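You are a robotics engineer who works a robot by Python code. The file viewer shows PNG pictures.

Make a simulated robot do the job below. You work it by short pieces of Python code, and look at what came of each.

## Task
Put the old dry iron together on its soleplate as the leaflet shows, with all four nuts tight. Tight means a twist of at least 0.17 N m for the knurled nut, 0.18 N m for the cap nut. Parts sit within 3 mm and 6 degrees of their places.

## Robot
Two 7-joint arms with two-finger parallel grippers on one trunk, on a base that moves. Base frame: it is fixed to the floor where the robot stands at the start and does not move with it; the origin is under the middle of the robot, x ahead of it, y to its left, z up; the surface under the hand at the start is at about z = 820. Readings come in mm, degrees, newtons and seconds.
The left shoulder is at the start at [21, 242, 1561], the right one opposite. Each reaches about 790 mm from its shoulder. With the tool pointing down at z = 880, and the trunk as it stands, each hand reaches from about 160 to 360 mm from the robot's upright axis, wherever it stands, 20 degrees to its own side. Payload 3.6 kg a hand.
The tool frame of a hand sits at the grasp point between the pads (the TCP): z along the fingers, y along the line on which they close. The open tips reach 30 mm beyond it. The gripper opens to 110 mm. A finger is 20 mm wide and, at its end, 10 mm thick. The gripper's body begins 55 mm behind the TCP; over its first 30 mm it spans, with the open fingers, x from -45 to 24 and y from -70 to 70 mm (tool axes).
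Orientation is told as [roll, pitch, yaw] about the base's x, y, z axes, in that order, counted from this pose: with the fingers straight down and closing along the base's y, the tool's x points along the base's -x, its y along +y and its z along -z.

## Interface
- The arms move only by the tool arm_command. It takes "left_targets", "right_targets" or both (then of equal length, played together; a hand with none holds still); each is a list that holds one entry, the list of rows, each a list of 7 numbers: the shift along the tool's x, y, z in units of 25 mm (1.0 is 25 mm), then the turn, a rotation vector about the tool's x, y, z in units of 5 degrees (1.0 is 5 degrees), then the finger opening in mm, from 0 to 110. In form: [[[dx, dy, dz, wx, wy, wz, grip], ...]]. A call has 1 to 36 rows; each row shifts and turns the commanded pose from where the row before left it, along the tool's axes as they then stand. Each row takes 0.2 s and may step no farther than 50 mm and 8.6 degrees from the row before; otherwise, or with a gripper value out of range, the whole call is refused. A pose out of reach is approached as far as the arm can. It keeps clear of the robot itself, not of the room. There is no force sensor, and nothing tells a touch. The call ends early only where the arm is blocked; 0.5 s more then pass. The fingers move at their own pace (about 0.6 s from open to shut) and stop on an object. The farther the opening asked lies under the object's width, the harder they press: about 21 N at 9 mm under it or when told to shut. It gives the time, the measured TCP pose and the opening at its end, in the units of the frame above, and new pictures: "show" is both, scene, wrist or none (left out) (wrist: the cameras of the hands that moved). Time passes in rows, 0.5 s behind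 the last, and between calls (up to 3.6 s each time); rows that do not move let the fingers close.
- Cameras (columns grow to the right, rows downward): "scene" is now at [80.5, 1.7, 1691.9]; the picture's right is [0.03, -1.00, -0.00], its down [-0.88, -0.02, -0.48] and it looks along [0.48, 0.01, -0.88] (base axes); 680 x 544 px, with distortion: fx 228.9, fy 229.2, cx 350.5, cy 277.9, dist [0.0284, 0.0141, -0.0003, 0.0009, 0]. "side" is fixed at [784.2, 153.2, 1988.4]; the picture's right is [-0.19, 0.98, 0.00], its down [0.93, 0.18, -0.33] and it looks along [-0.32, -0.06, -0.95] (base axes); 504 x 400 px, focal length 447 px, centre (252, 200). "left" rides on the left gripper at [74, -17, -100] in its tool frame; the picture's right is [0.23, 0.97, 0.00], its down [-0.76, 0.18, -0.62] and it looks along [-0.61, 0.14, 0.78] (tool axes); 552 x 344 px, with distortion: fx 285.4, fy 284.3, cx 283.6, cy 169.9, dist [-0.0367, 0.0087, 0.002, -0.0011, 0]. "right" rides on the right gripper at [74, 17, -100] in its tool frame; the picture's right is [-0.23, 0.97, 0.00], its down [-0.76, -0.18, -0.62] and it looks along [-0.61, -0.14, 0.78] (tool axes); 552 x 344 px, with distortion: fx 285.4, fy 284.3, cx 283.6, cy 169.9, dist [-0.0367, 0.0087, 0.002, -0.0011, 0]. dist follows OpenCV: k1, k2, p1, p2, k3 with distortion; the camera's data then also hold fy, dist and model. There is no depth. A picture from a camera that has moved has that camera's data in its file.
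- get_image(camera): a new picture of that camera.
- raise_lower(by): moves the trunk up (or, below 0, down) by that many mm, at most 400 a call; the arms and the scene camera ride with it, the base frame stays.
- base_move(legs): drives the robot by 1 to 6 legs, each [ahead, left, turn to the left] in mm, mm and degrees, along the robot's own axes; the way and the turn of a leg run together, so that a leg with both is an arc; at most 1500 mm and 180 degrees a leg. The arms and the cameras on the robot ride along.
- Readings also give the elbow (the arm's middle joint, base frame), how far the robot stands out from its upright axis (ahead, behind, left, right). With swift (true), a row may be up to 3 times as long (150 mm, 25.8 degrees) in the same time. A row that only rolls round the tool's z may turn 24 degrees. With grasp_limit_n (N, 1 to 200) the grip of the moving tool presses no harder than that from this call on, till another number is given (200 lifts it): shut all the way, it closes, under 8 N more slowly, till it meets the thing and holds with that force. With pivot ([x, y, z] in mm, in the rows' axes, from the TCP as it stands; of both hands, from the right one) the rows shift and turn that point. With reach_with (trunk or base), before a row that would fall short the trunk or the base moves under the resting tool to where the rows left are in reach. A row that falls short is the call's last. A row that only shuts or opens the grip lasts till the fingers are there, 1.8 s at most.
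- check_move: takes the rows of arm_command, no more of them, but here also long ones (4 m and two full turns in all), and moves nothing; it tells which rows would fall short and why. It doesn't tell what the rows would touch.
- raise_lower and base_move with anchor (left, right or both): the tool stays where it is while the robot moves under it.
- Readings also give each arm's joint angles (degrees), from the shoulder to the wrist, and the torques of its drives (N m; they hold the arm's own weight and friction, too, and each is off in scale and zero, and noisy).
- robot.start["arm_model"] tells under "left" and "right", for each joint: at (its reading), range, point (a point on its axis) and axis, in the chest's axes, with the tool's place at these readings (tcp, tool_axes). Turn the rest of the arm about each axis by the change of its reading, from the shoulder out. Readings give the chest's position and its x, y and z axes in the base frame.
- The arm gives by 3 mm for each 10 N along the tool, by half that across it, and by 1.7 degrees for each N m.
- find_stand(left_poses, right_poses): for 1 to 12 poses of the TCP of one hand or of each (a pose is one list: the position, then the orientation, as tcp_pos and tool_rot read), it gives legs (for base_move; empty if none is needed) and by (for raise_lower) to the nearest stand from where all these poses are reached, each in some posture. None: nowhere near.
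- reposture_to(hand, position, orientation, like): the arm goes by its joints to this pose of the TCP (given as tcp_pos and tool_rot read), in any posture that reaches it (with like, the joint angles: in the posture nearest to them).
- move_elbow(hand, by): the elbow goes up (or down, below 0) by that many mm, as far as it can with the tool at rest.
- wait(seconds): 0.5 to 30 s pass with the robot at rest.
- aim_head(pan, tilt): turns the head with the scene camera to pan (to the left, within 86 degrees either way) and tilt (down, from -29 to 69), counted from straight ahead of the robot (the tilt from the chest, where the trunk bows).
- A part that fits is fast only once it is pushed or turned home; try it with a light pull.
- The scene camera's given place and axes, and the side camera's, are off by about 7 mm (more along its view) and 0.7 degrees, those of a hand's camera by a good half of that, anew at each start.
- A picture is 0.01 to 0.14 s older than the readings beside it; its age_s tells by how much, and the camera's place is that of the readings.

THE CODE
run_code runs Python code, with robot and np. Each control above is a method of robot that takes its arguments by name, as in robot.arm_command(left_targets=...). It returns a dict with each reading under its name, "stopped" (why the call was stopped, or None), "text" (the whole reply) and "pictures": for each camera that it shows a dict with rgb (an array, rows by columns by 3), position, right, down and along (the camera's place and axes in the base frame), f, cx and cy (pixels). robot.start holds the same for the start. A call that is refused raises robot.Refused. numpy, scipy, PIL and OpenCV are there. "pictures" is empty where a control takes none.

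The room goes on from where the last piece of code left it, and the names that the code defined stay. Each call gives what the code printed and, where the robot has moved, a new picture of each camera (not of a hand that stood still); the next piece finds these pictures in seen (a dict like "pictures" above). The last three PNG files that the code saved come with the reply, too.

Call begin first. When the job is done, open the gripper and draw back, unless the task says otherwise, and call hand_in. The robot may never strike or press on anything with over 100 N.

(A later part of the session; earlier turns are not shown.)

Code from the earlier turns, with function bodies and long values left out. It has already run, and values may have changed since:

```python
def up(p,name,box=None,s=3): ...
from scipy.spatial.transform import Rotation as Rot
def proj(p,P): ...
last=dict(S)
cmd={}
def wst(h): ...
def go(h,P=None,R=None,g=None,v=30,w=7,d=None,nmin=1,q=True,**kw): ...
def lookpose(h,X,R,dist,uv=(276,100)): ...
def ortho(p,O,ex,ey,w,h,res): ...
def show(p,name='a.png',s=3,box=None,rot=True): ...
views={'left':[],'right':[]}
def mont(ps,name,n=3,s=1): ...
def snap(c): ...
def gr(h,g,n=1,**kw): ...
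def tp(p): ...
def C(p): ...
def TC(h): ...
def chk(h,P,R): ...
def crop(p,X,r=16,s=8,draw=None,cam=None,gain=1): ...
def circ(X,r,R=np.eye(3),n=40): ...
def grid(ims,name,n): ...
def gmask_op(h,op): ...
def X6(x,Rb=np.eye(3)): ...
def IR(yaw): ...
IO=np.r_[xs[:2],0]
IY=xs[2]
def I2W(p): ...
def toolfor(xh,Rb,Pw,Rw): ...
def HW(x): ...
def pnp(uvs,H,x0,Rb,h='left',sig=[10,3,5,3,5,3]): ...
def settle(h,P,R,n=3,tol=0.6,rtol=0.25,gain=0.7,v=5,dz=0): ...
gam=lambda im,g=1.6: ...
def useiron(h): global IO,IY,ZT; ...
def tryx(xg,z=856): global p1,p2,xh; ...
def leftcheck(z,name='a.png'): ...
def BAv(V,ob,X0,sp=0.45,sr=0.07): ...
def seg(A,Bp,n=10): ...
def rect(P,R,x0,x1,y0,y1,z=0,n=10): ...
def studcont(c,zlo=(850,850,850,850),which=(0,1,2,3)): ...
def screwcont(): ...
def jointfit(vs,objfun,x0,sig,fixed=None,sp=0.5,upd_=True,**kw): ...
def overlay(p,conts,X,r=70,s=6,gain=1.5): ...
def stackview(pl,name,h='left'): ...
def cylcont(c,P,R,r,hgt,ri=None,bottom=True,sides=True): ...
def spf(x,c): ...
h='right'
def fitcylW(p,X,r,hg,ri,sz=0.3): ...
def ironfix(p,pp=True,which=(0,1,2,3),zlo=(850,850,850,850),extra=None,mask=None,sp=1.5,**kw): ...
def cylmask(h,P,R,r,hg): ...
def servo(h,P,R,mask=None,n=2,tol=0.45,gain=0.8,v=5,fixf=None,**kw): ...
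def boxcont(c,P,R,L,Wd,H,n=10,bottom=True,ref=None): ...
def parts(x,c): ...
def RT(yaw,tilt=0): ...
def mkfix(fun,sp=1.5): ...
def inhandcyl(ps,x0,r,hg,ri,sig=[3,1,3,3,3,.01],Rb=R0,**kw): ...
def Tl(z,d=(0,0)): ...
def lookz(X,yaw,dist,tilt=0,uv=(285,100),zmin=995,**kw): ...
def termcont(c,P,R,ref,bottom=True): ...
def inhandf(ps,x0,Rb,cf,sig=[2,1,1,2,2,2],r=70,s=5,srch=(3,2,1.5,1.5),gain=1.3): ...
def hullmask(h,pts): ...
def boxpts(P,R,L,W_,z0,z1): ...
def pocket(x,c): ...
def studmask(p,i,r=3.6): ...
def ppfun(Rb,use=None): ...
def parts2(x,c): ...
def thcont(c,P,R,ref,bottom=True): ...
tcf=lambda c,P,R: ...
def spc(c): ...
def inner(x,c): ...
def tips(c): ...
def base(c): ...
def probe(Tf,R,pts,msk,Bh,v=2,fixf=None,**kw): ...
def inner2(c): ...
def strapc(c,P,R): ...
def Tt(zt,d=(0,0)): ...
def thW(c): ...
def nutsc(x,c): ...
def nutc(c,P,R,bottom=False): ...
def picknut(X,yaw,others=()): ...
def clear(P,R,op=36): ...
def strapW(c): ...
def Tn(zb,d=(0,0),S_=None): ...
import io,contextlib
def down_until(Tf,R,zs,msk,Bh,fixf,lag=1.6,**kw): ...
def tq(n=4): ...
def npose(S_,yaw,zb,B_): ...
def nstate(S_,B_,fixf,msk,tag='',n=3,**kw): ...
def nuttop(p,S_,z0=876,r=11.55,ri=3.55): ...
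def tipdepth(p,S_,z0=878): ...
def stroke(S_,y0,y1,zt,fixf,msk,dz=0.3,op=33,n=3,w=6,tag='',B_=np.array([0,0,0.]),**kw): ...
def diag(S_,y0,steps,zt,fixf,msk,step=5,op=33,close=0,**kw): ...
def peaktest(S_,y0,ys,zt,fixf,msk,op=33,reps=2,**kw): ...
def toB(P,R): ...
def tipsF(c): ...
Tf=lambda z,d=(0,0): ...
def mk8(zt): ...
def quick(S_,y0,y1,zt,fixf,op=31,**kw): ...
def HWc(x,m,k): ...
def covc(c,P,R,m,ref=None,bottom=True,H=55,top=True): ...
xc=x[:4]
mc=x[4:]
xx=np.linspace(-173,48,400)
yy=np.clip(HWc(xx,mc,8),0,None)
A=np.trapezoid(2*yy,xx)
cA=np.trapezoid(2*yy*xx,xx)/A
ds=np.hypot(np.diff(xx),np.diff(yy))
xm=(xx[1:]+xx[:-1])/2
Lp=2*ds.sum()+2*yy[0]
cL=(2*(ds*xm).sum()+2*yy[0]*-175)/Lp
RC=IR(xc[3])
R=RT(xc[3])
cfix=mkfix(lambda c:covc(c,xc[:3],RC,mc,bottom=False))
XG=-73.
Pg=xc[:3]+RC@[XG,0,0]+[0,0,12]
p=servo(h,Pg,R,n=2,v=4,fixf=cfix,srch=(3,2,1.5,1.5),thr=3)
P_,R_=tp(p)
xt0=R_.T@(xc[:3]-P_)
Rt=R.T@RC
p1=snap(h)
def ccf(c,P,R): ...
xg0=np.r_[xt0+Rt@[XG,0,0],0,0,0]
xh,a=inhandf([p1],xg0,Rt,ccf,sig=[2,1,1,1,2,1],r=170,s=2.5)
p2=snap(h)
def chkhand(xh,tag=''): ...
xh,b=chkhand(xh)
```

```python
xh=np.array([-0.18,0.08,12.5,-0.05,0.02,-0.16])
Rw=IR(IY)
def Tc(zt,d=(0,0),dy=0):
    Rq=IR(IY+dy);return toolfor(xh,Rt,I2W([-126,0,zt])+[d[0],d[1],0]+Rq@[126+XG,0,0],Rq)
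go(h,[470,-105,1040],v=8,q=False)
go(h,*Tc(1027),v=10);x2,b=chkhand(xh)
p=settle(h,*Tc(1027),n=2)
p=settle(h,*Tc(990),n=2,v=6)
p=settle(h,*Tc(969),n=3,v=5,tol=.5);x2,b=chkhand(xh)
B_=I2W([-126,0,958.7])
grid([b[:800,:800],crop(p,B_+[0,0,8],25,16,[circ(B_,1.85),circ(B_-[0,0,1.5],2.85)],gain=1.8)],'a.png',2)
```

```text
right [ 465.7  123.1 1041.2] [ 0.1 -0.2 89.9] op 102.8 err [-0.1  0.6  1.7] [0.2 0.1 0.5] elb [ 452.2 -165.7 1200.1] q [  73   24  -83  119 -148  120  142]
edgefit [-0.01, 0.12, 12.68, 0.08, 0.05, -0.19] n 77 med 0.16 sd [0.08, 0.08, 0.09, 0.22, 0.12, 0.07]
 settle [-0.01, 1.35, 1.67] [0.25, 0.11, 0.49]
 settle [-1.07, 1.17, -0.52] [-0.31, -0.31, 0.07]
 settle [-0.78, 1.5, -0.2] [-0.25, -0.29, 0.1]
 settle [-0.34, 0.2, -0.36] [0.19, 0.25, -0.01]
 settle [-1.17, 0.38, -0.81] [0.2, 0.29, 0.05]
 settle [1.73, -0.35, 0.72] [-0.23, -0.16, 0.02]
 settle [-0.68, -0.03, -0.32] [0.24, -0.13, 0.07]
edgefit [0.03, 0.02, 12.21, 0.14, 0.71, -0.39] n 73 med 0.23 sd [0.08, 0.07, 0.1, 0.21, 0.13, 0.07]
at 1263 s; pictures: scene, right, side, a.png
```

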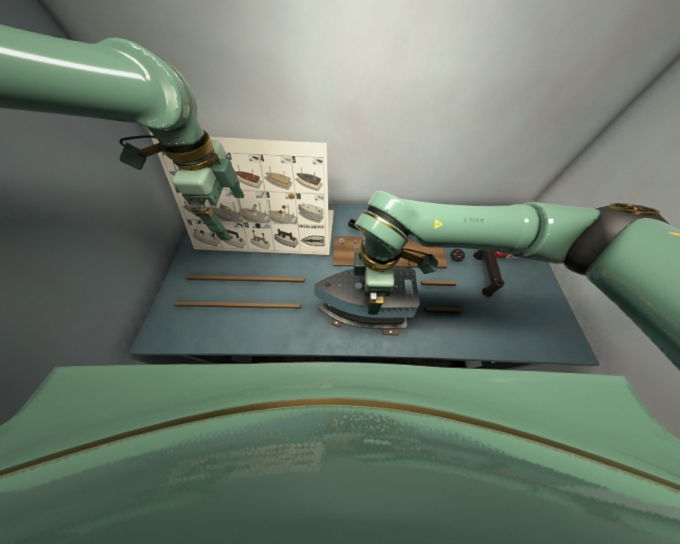

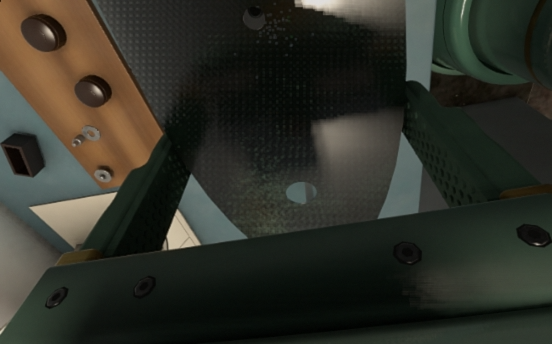

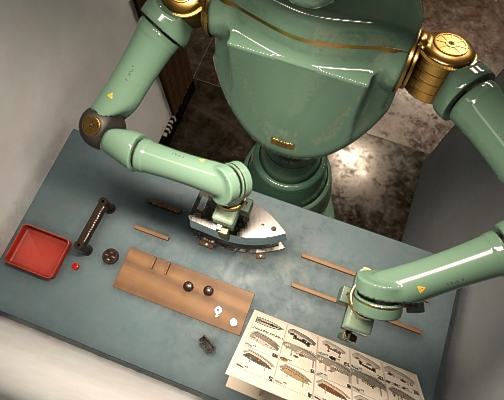

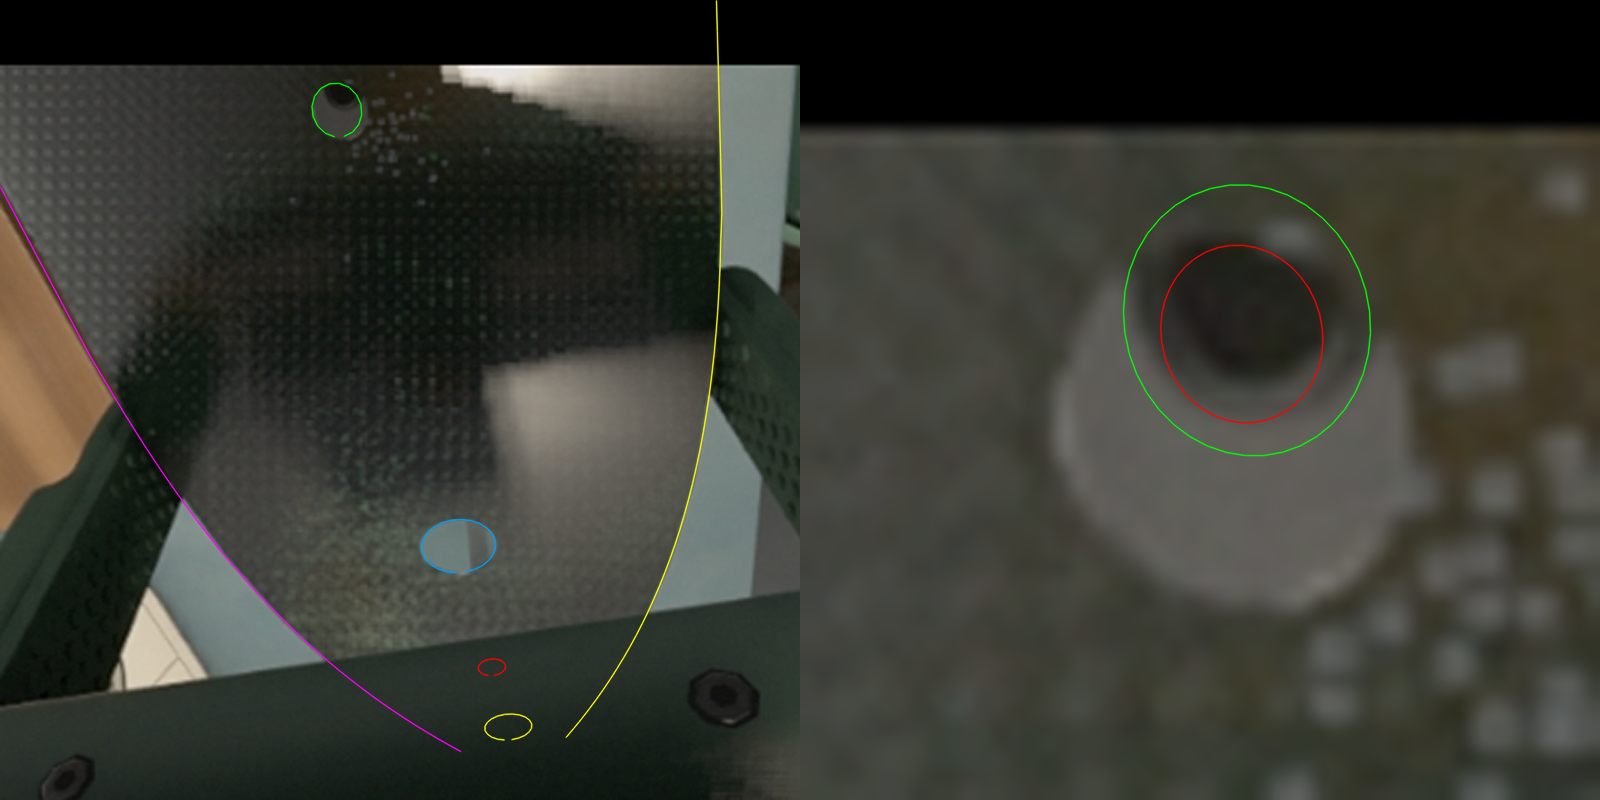

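```python
Ph,Rh=X6(xh,Rt);HB=Ph+Rh@[-126-XG,0,0]
def cstep(z,d=(0,0),dy=0,v=2):
    go(h,*Tc(z,d,dy),v=v,q=False);p=snap(h);P_,R_=tp(p)
    with contextlib.redirect_stdout(io.StringIO()):x2,b=inhandf([p],xh,Rt,ccf,sig=[2,1,2,1,3,1],r=170,s=2.5,srch=(4,2,1.5,1.5))
    print('z',z,'tool err',(P_-cmd[h][0]).round(1),np.degrees(Rot.from_matrix(R_@cmd[h][1].T).as_rotvec()).round(1),'inhand d',(x2-xh).round(1))
    return p,x2,crop(p,HB,22,9,[circ(HB,3.75,Rh)],cam=TC(h),gain=1.8)
ims=[]
for z in (963,960,958,956):
    p,x2,a=cstep(z,(0.3,-0.8));ims.append(a)
    if abs(x2[4]-xh[4])>1.5:break
grid(ims,'a.png',4)
```

```text
z 963 tool err [ 1.4 -0.2  0.3] [ 0.1 -0.2  0. ] inhand d [ 0.1  0.  -0.3  0.4  0.9 -0.3]
z 960 tool err [ 0.1 -1.3  0.1] [ 0.2 -0.  -0.2] inhand d [ 0.1 -0.2  0.1 -0.4  0.  -0.1]
z 958 tool err [-1.  -0.5 -0.4] [ 0.2 -0.1 -0.2] inhand d [-0.1 -0.1  0.2 -0.2  0.1 -0. ]
z 956 tool err [ 0.6 -0.9 -1.1] [ 0.2 -0.1 -0.2] inhand d [-0.8  0.1  0.4  0.3  0.3  0. ]
at 1266 s; pictures: scene, right, side, a.png
```

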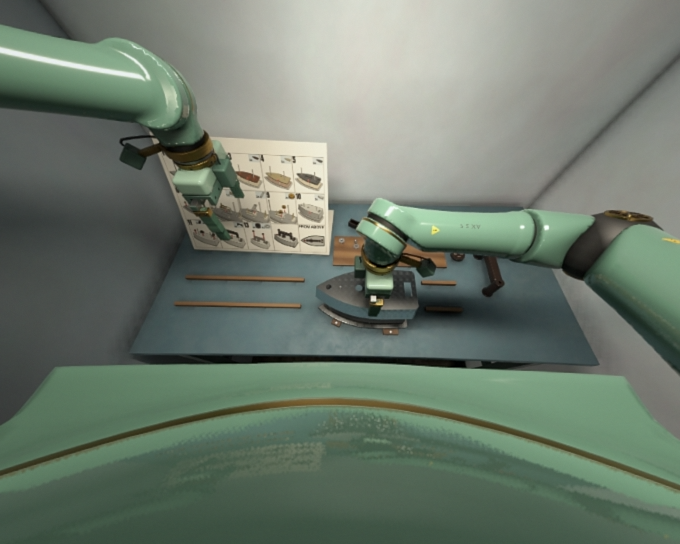

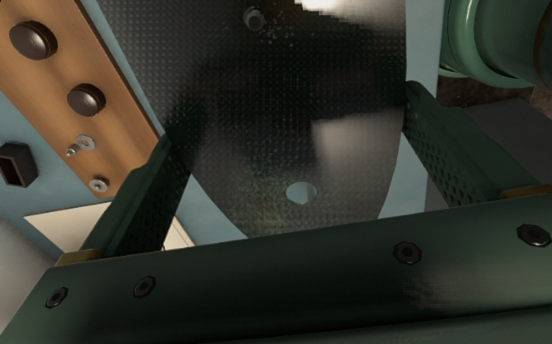

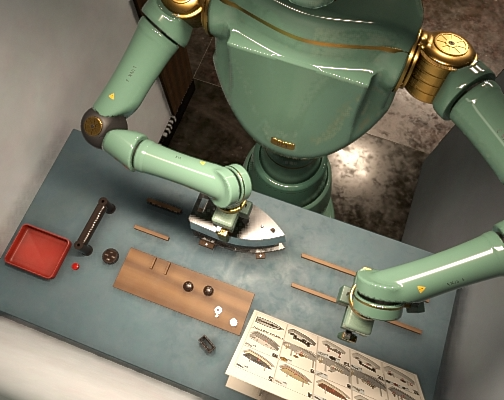

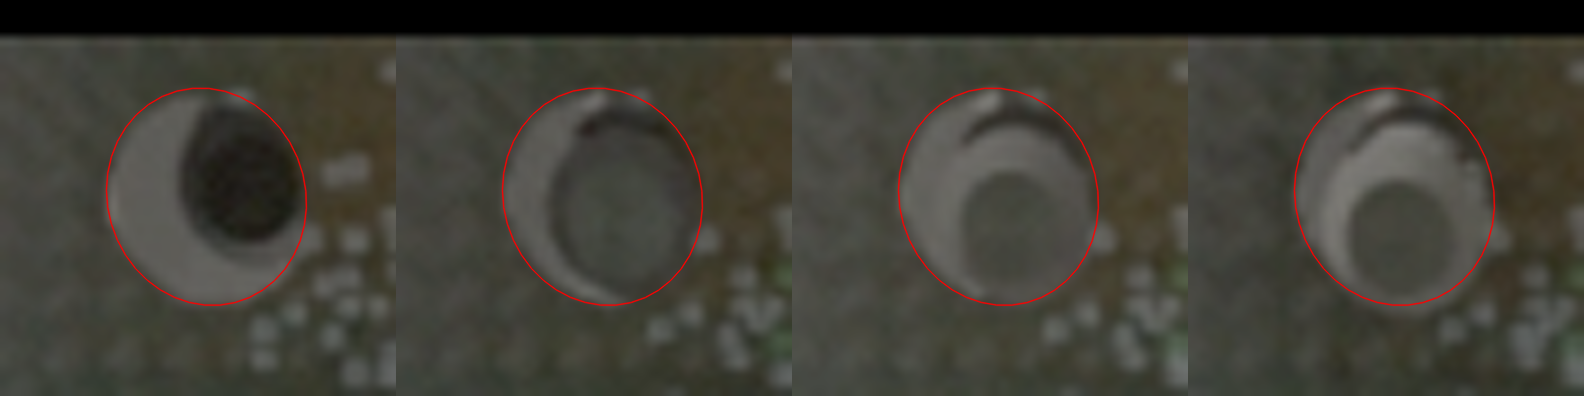

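```python
ims=[]
for z in (953,948,940,928,915,904):
    p,x2,a=cstep(z,(-0.1,-0.2),v=3 if z>940 else 4);ims.append(a)
    if abs(x2[4]-xh[4])>1.6 or abs(x2[2]-xh[2])>2:print('moved');break
q=robot.get_image(camera='scene')['pictures']['scene'];up(q['rgb'][250:350,290:450],'b.png',None,6)
mont(ims,'a.png',6,.8)
```

```text
z 953 tool err [-0.3 -0.7 -0.8] [ 0.2 -0.  -0.5] inhand d [-0.6  0.   0.3  0.1  0.3  0. ]
z 948 tool err [-0.7 -0.8 -0.9] [ 0.2 -0.1 -0.5] inhand d [-0.1  0.1  0.3  0.2  0.8  0.1]
z 940 tool err [-0.3 -0.7 -1.2] [ 0.2 -0.1 -0.5] inhand d [-0.   0.   0.2  0.   0.7  0.1]
z 928 tool err [-0.5 -0.9 -0.9] [ 0.1 -0.1 -0.5] inhand d [-0.  -0.1  0.1 -0.4  0.7  0.1]
z 915 tool err [-0.3 -2.1  0.2] [ 0.2 -0.  -0.4] inhand d [ 0.  -0.2  0.1 -0.4  0.8  0.1]
z 904 tool err [-0.6 -1.1  0.5] [ 0.3 -0.1 -0.2] inhand d [-0.   0.   0.3  0.1  0.8  0.1]
at 1271 s; pictures: scene, right, side, b.png, a.png
```

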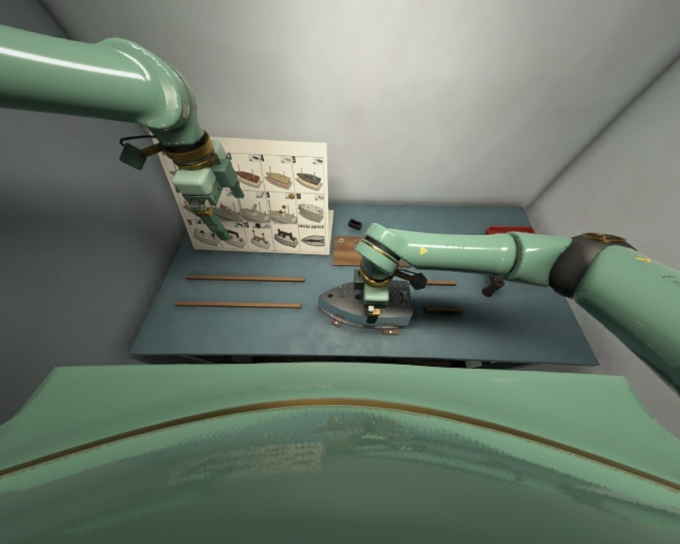

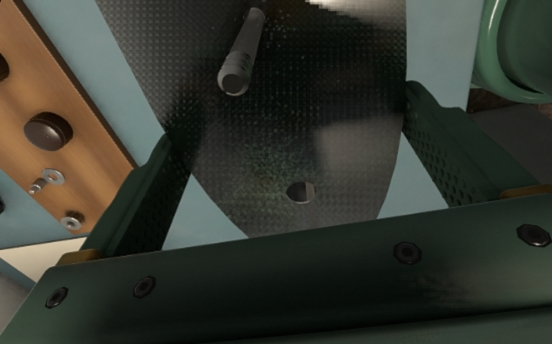

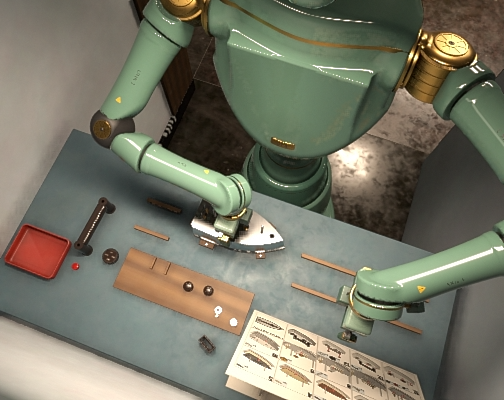

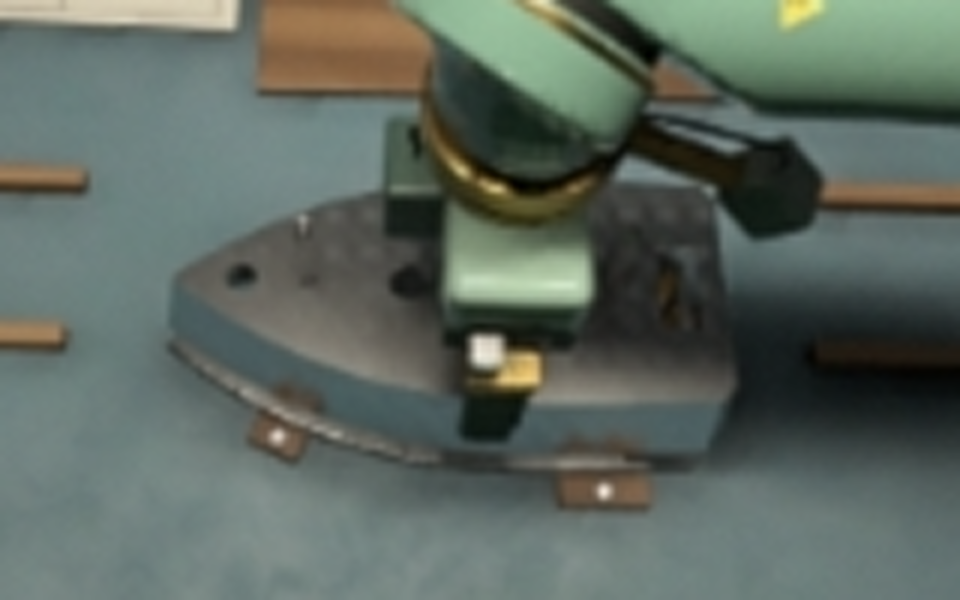

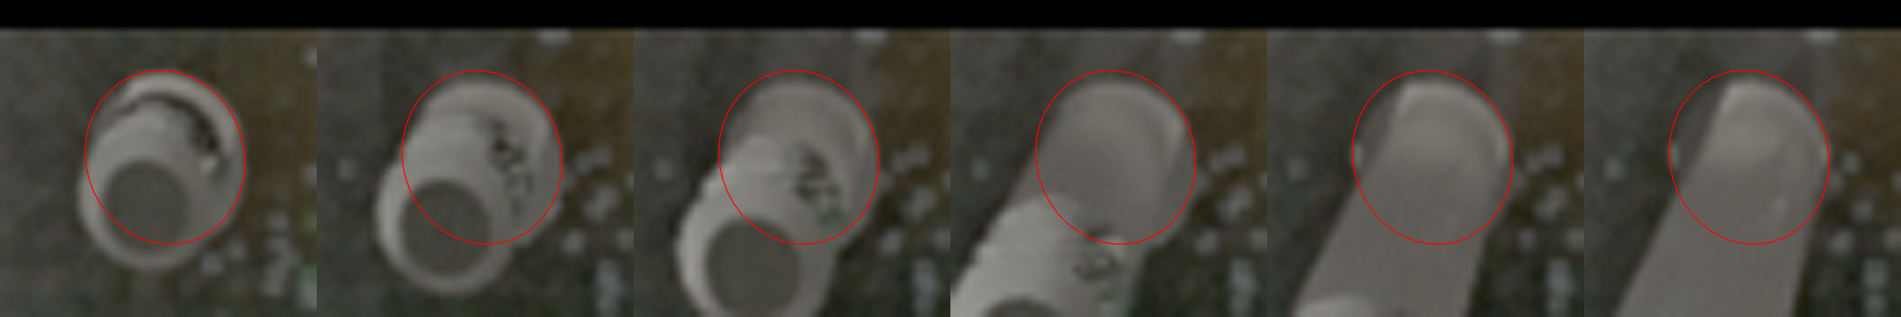

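```python
for z in (898,892,887,884.5,882.5):
    p,x2,a=cstep(z,(-0.1,0),v=3)
    if abs(x2[4]-xh[4])>1.8 or abs(x2[2]-xh[2])>2:print('moved');break
q=robot.get_image(camera='scene')['pictures']['scene'];up(q['rgb'][250:350,290:450],'b.png',None,6)
```

```text
z 898 tool err [-0.2 -0.1  0.2] [ 0.2 -0.1 -0.5] inhand d [0.1 0.1 0.3 0.1 0.8 0. ]
z 892 tool err [ 0.2 -1.   0.8] [ 0.2  0.  -0.3] inhand d [0.  0.1 0.3 0.2 0.8 0. ]
z 887 tool err [-0.5 -0.5 -0.5] [ 0.2 -0.  -0.3] inhand d [-0.1  0.1  0.3  0.2  0.7  0.1]
z 884.5 tool err [-0.6  0.3  0.9] [ 0.4 -0.  -0.2] inhand d [-0.3 -0.   0.3 -0.   0.4  0. ]
z 882.5 tool err [-0.5  0.4  2.9] [ 0.3 -0.  -0.2] inhand d [ 0.1 -0.   0.2 -0.1  0.1 -0. ]
at 1275 s; pictures: scene, right, side, b.png
```

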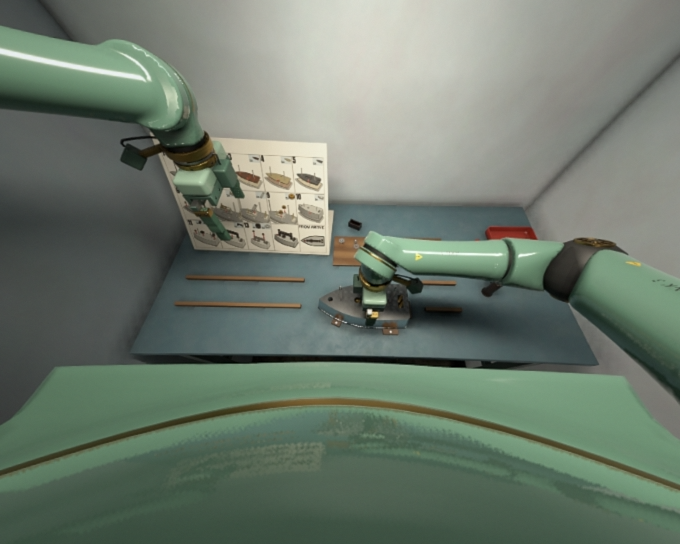

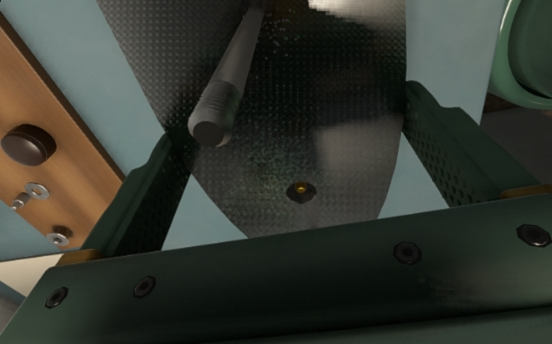

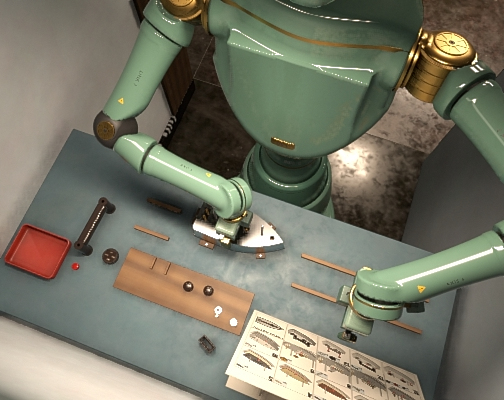

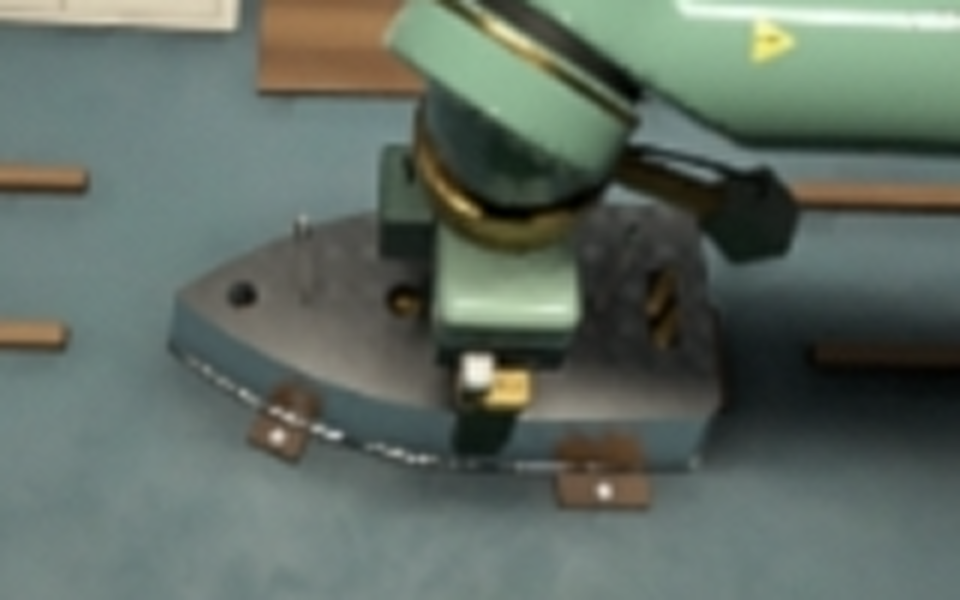

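```python
go(h,*Tc(885,(-0.1,0)),v=3,q=False)
gr(h,110)
go(h,d=[0,0,30],v=5,q=False);p1=snap(h);go(h,d=[0,0,100],v=15)
go(h,[580,120,1030],RT(180),w=8,q=False)
R=RT(180,-30);P=lookpose(h,I2W([-70,0,860]),R,270,(285,100));print(P,clear(P,R,110))
assert P[2]>895 and clear(P,R,110)>25
go(h,P,R,w=5,v=15);p2=snap(h)
ffix=mkfix(lambda c:studcont(c,(888,888,0,0),(0,1))+screwcont())
ffix(p2,thr=3)
xcv=jointfit([p1,p2],lambda x,c:covc(c,*X6(x,IR(IY)),mc,bottom=False),np.r_[IO[:2],884,0,0,0],[2,2,2,2,2,2],fixed=lambda c:studcont(c,(888,888,0,0),(0,1)),srch=(3,2,1.5,1.5),thr=3);print(IO)
up(overlay(p2,covc(C(p2),*X6(xcv,IR(IY)),mc),I2W([-65,0,860]),170,5.5)[300:1300],'a.png',None,1)
show(p2,'b.png',3.5,box=(100,0,552,230))
```

```text
opening 109.9
right [ 466.8  123.4 1027.4] [ 0.  -0.2 89.2] op 109.9 err [ 1.   0.9 -0.1] [ 0.2  0.  -0.2] elb [ 448.9 -166.3 1198.7] q [  72   24  -85  119 -149  118  144]
[569.6 118.3 968. ] 85.2
right [569.1 115.3 968.1] [  -0.5  -29.9 -179.9] op 109.9 err [-0.4 -3.   0.1] [ 0.4 -0.1 -0.1] elb [ 475.2  -84.5 1222.4] q [  80    9 -102   60 -107  110   14]
fix [-0.48, 1.45, 0.56] tool-cmd [-0.45, -1.76, -0.26] [0.48, -0.02, -0.13]
jointfit [467.26, 196.37, 884.25, 0.08, 0.13, -0.16] views [1.1, 1.1, 0.0, 0.1, 0.0, -0.0]
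[466.3 195.7   0. ]
at 1284 s; pictures: scene, right, side, a.png, b.png
```

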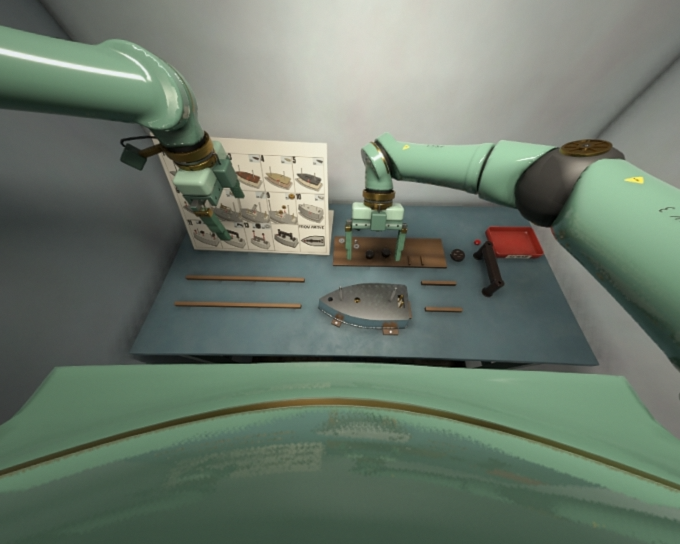

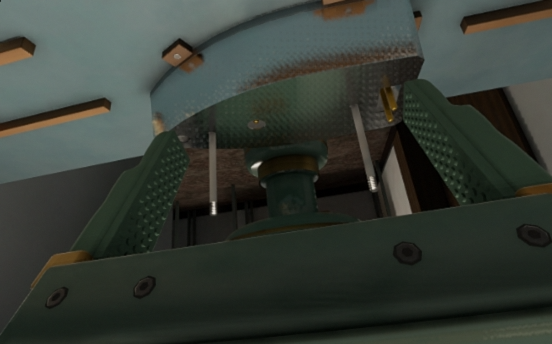

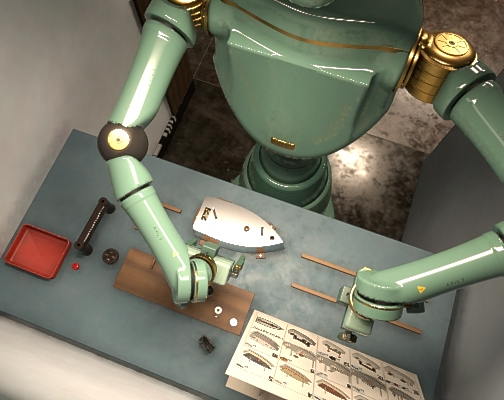

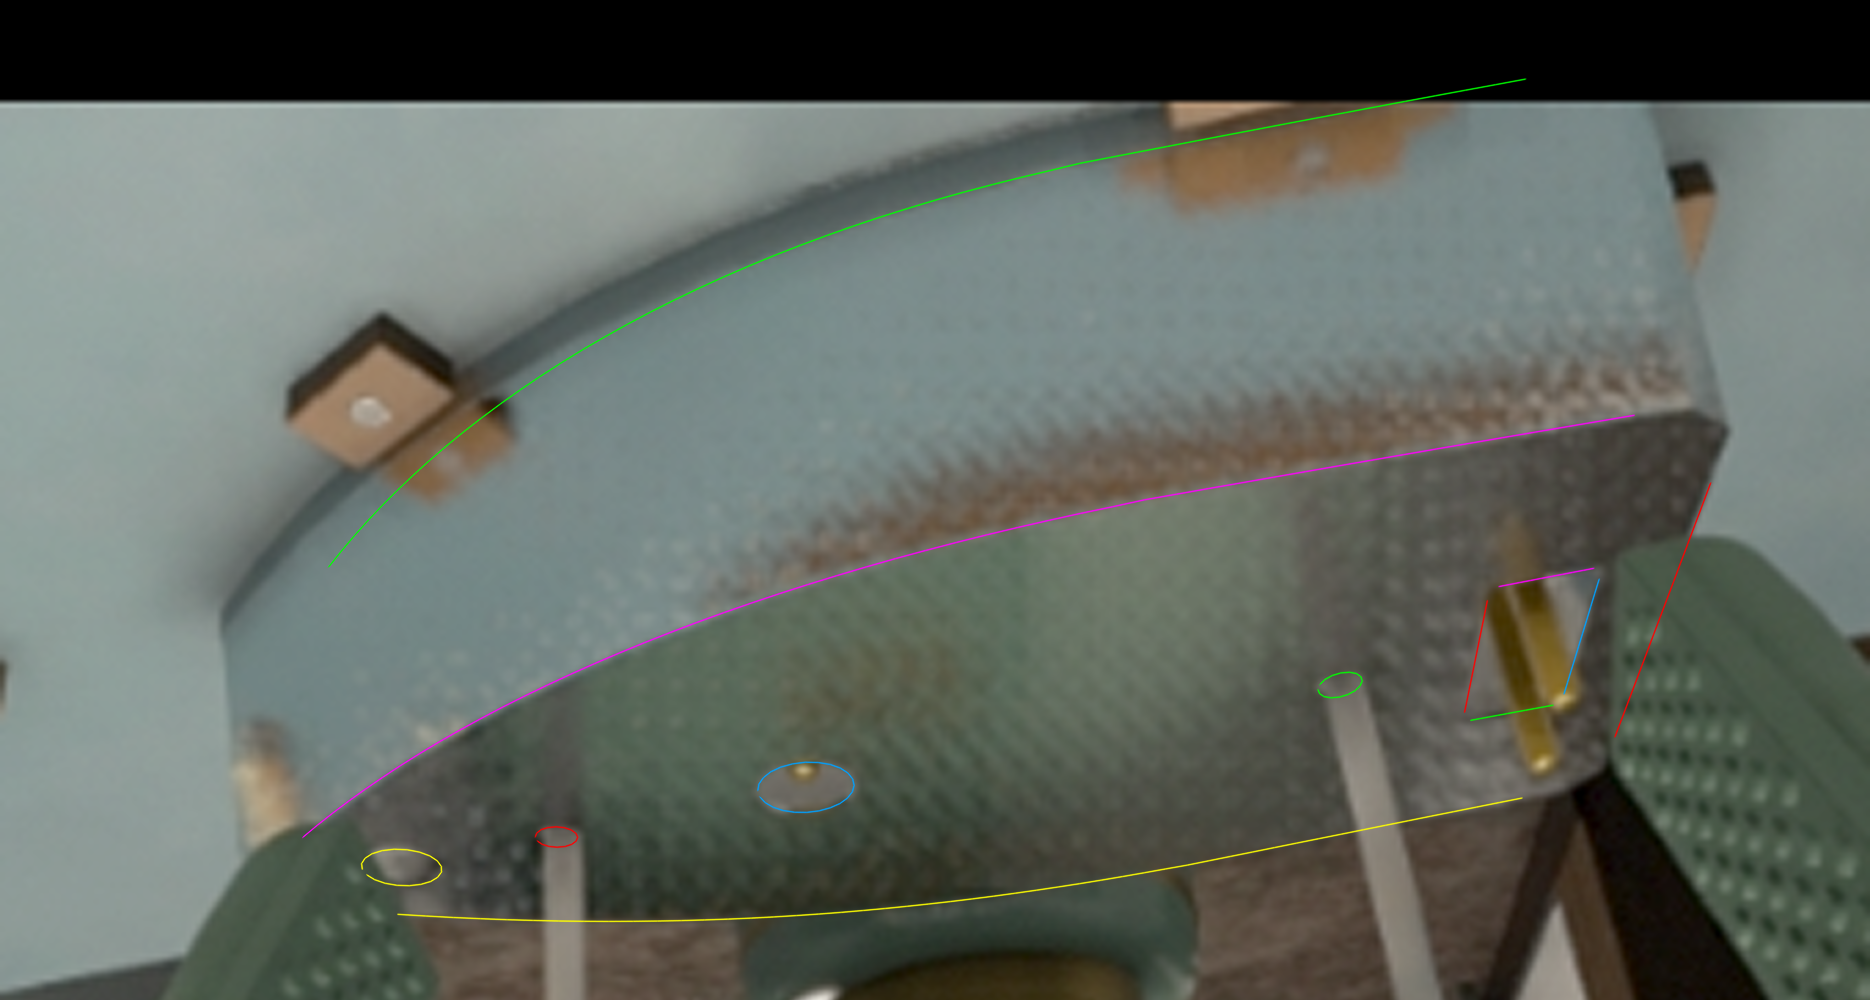

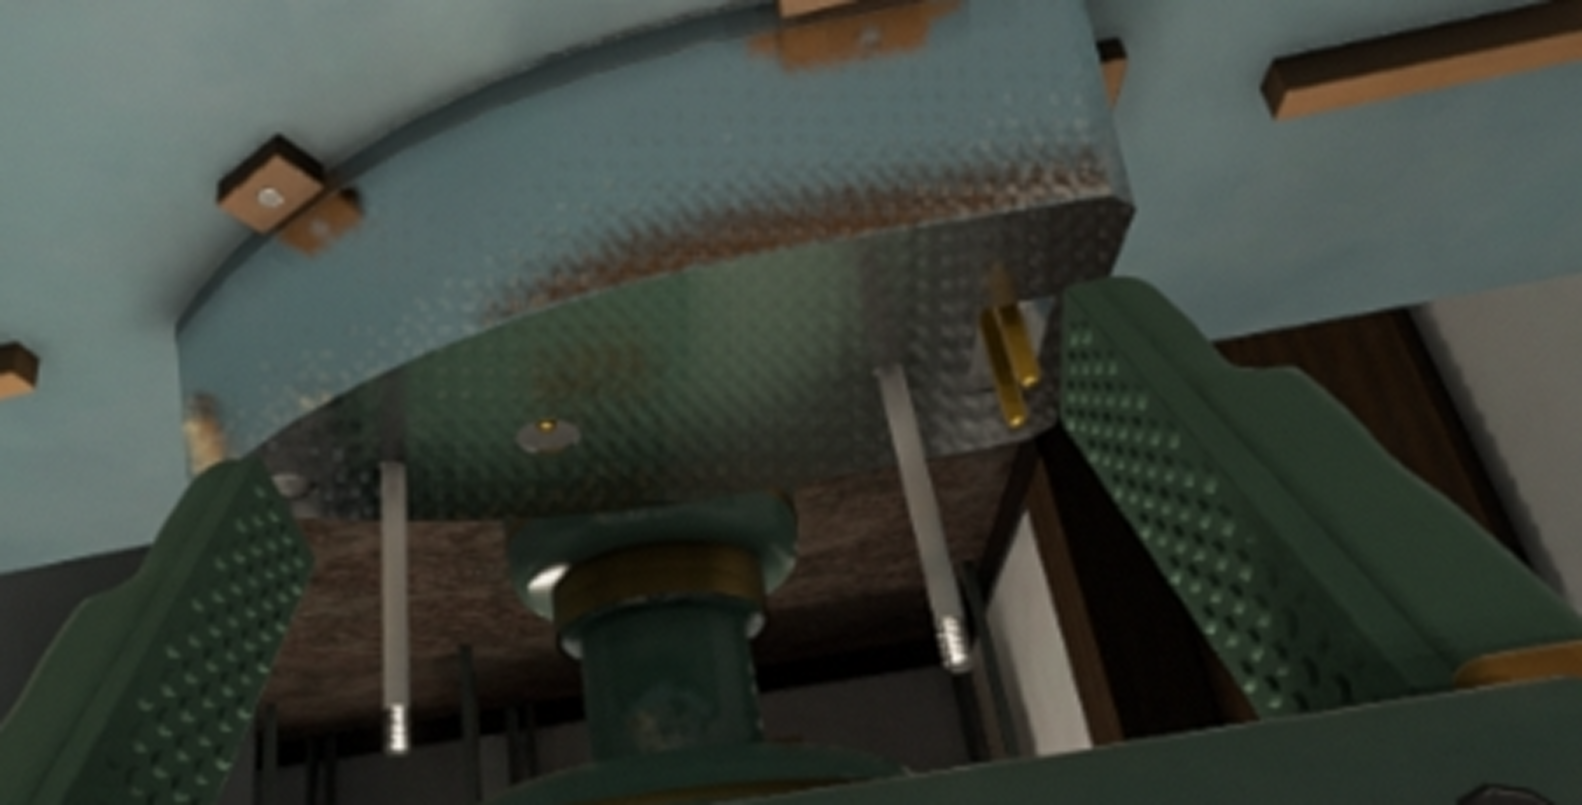

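```python
go(h,[600,20,1020],RT(180),w=6,q=False)
hl='left'
def lookL(X,dist,yaw=0,tilt=-20):
    R=RT(yaw,tilt);P=lookpose(hl,X,R,dist,(276,110));print(P);assert P[2]>900
    go(hl,P,R,w=6,v=20);return snap(hl)
go(hl,[540,420,1030],RT(-45),w=7)
lf=[]
for v_ in (590,460,330):
    R=RT(0,-20);X=np.array([644+0.554*55,v_,875]);P=lookpose(hl,X,R,215,(276,110));tipu=(P+R@[0,0,30]);print(P,tipu,'gap',644+.554*(tipu[2]-820)-tipu[0],chk(hl,P,R)['text'][:100])
```

```text
left [ 539.9  420.6 1031.5] [ -0.1   0.  -45.1] op 110.0 err [-0.1  0.6  1.5] [-0.1  0.1 -0.1] elb [ 392.5  638.9 1347.4] q [ 109   49 -125  114  111  -76   39]
[622.9 590.6 954.2] [633.2 590.6 926. ] gap 69.50478709689219 every row is in reach
[622.9 460.6 954.2] [633.2 460.6 926. ] gap 69.50478709689219 every row is in reach
[622.9 330.6 954.2] [633.2 330.6 926. ] gap 69.50478709689219 every row is in reach
at 1287 s; pictures: scene, right, left, side
```

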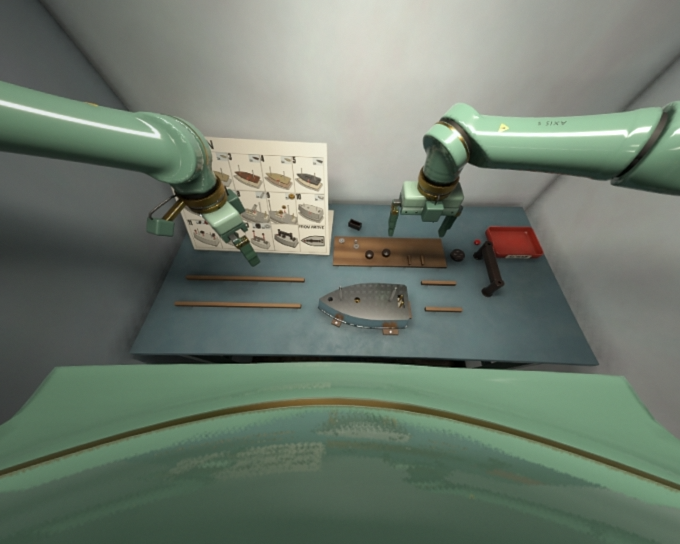

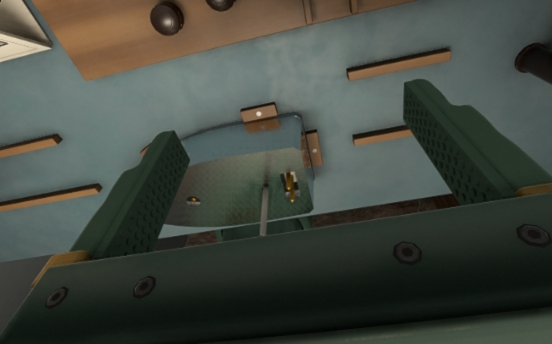

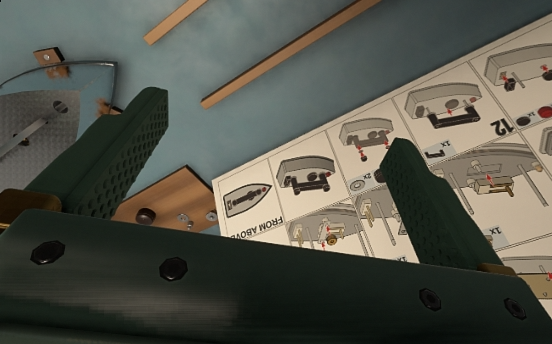

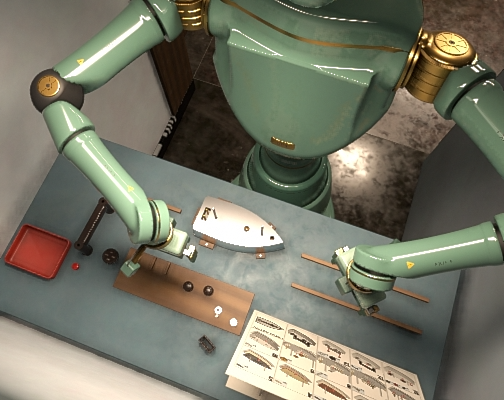

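```python
allv=[]
for k,v in list(globals().items()):
    if isinstance(v,dict) and 'rgb' in v and 'hand' in v:allv.append(v)
    elif isinstance(v,list):allv+=[q for q in v if isinstance(q,dict) and 'rgb' in q and 'hand' in q]
for v in views.values():allv+=[q for q in v if isinstance(q,dict) and 'hand' in q]
allv=list({id(q):q for q in allv}.values());print(len(allv))
def LF(v_,s):return np.array([644+np.sin(np.radians(29))*s,v_,820+np.cos(np.radians(29))*s])
ims=[]
for v_ in (622,540,460,380,300):
    X=LF(v_,52);best=None
    for q in allv:
        try:c=C(q)
        except Exception:continue
        d=X-c['position'];z=d@c['along']
        if z<=0 or z/np.linalg.norm(d)<.75:continue
        uv=proj(c,X)
        if not(30<uv[0]<520 and 30<uv[1]<220) or gmask_op(q['hand'],q.get('op',110))[int(uv[1]),int(uv[0])]:continue
        sc=abs(d@[np.cos(np.radians(29)),0,-np.sin(np.radians(29))])/np.linalg.norm(d)**3
        if best is None or sc>best[0]:best=(sc,c,np.linalg.norm(d))
    if best:
        print(v_,best[2]);up_=LF(0,1)-LF(0,0)
        ims.append(ortho(best[1],LF(v_+50,110),np.array([0,-1.,0]),-up_,100,110,0.16))
grid(ims,'a.png',3)
```

```text
184
540 237.3741104774871
460 292.8105113690487
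380 264.309657676259
300 378.68238552708954
at 1287 s; pictures: a.png
```

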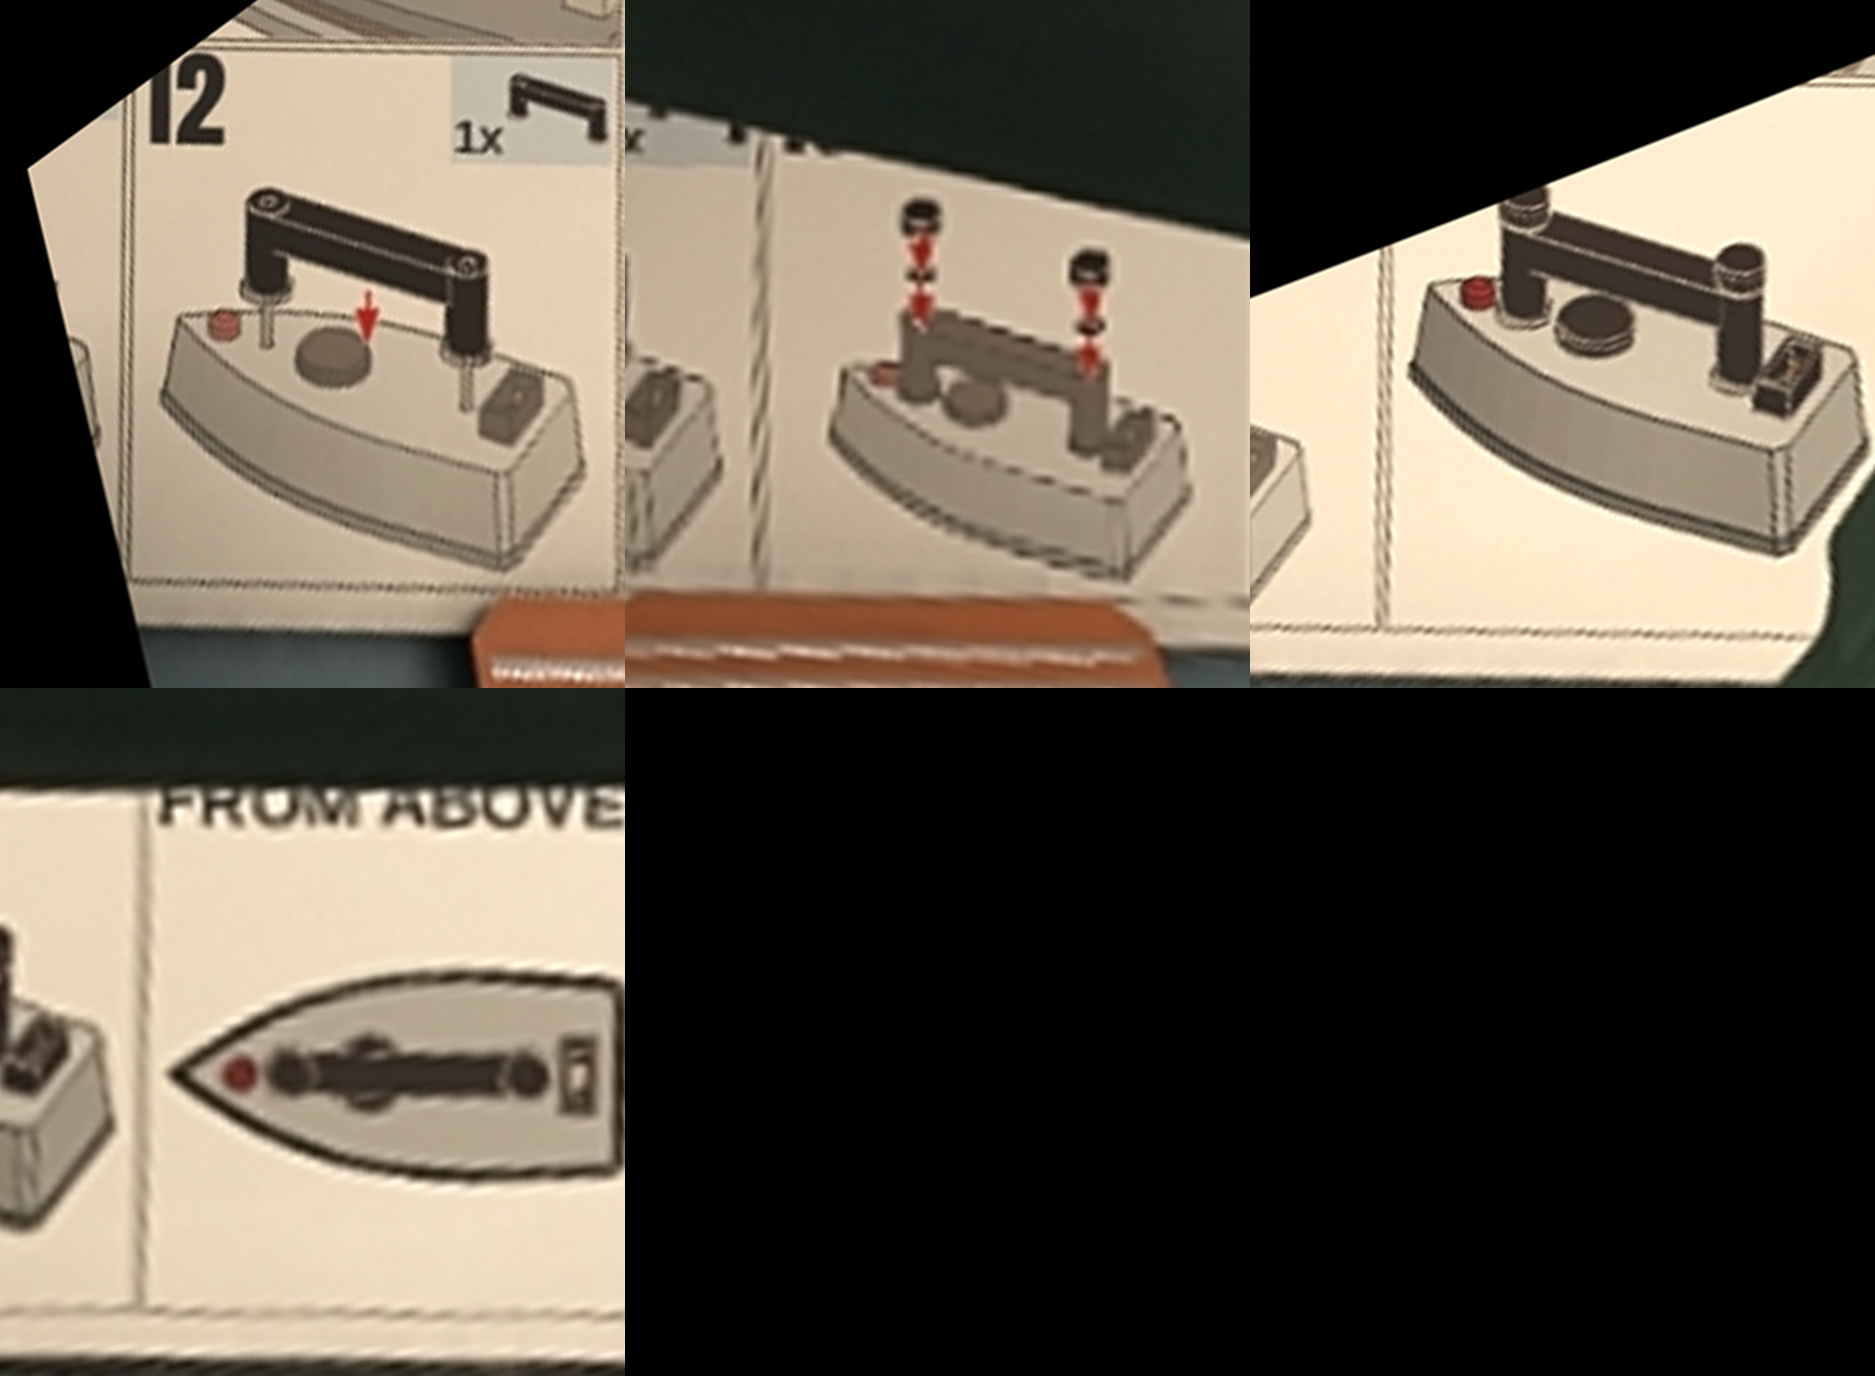

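```python
go('left',[590,430,1070],RT(-90),w=7)
gr(h,90)
dv=[]
go(h,[640,-140,1000],RT(-150),w=7,q=False)
dv.append(lookz([660,-180,832],-110,225,uv=(285,110),zmin=925,w=7));wst(h)
go(h,d=[0,0,30],q=False)
go(h,[650,-160,980],RT(-30),w=7,q=False)
dv.append(lookz([668,-175,832],-25,225,uv=(285,110),zmin=925,w=7));wst(h)
R=RT(-60,-32);P=lookpose(h,[668,-175,830],R,230,(285,95));print(P,P+R@[0,0,30],chk(h,P,R)['text'][:100])
mont(dv,'a.png',2,1.8)
```

```text
left [ 591.2  432.7 1070.1] [ -0.4  -0.2 -90.2] op 110.0 err [1.2 2.7 0.1] [-0.2  0.4 -0.2] elb [ 400.2  632.4 1342.4] q [ 107   48 -116  103  121  -86  -13]
opening 89.7
right [ 670.  -162.2  932.2] [  -0.2   -0.1 -110.2] op 89.7 err [-2.9 -3.2 -1.1] [-0.   0.2 -0.2] elb [ 419.5 -244.9 1245.4] q [  82   40 -106   65 -109   76  -66]
right [ 645.6 -161.8  932.7] [  0.1   0.1 -25.5] op 89.7 err [-2.6 -1.5 -0.6] [ 0.1  0.  -0.5] elb [ 411.3 -264.4 1263. ] q [  86   44 -113   74 -107   72 -145]
[ 634.4 -110.8  915.2] [ 642.4 -124.6  889.8] every row is in reach
at 1298 s; pictures: scene, right, left, side, a.png
```

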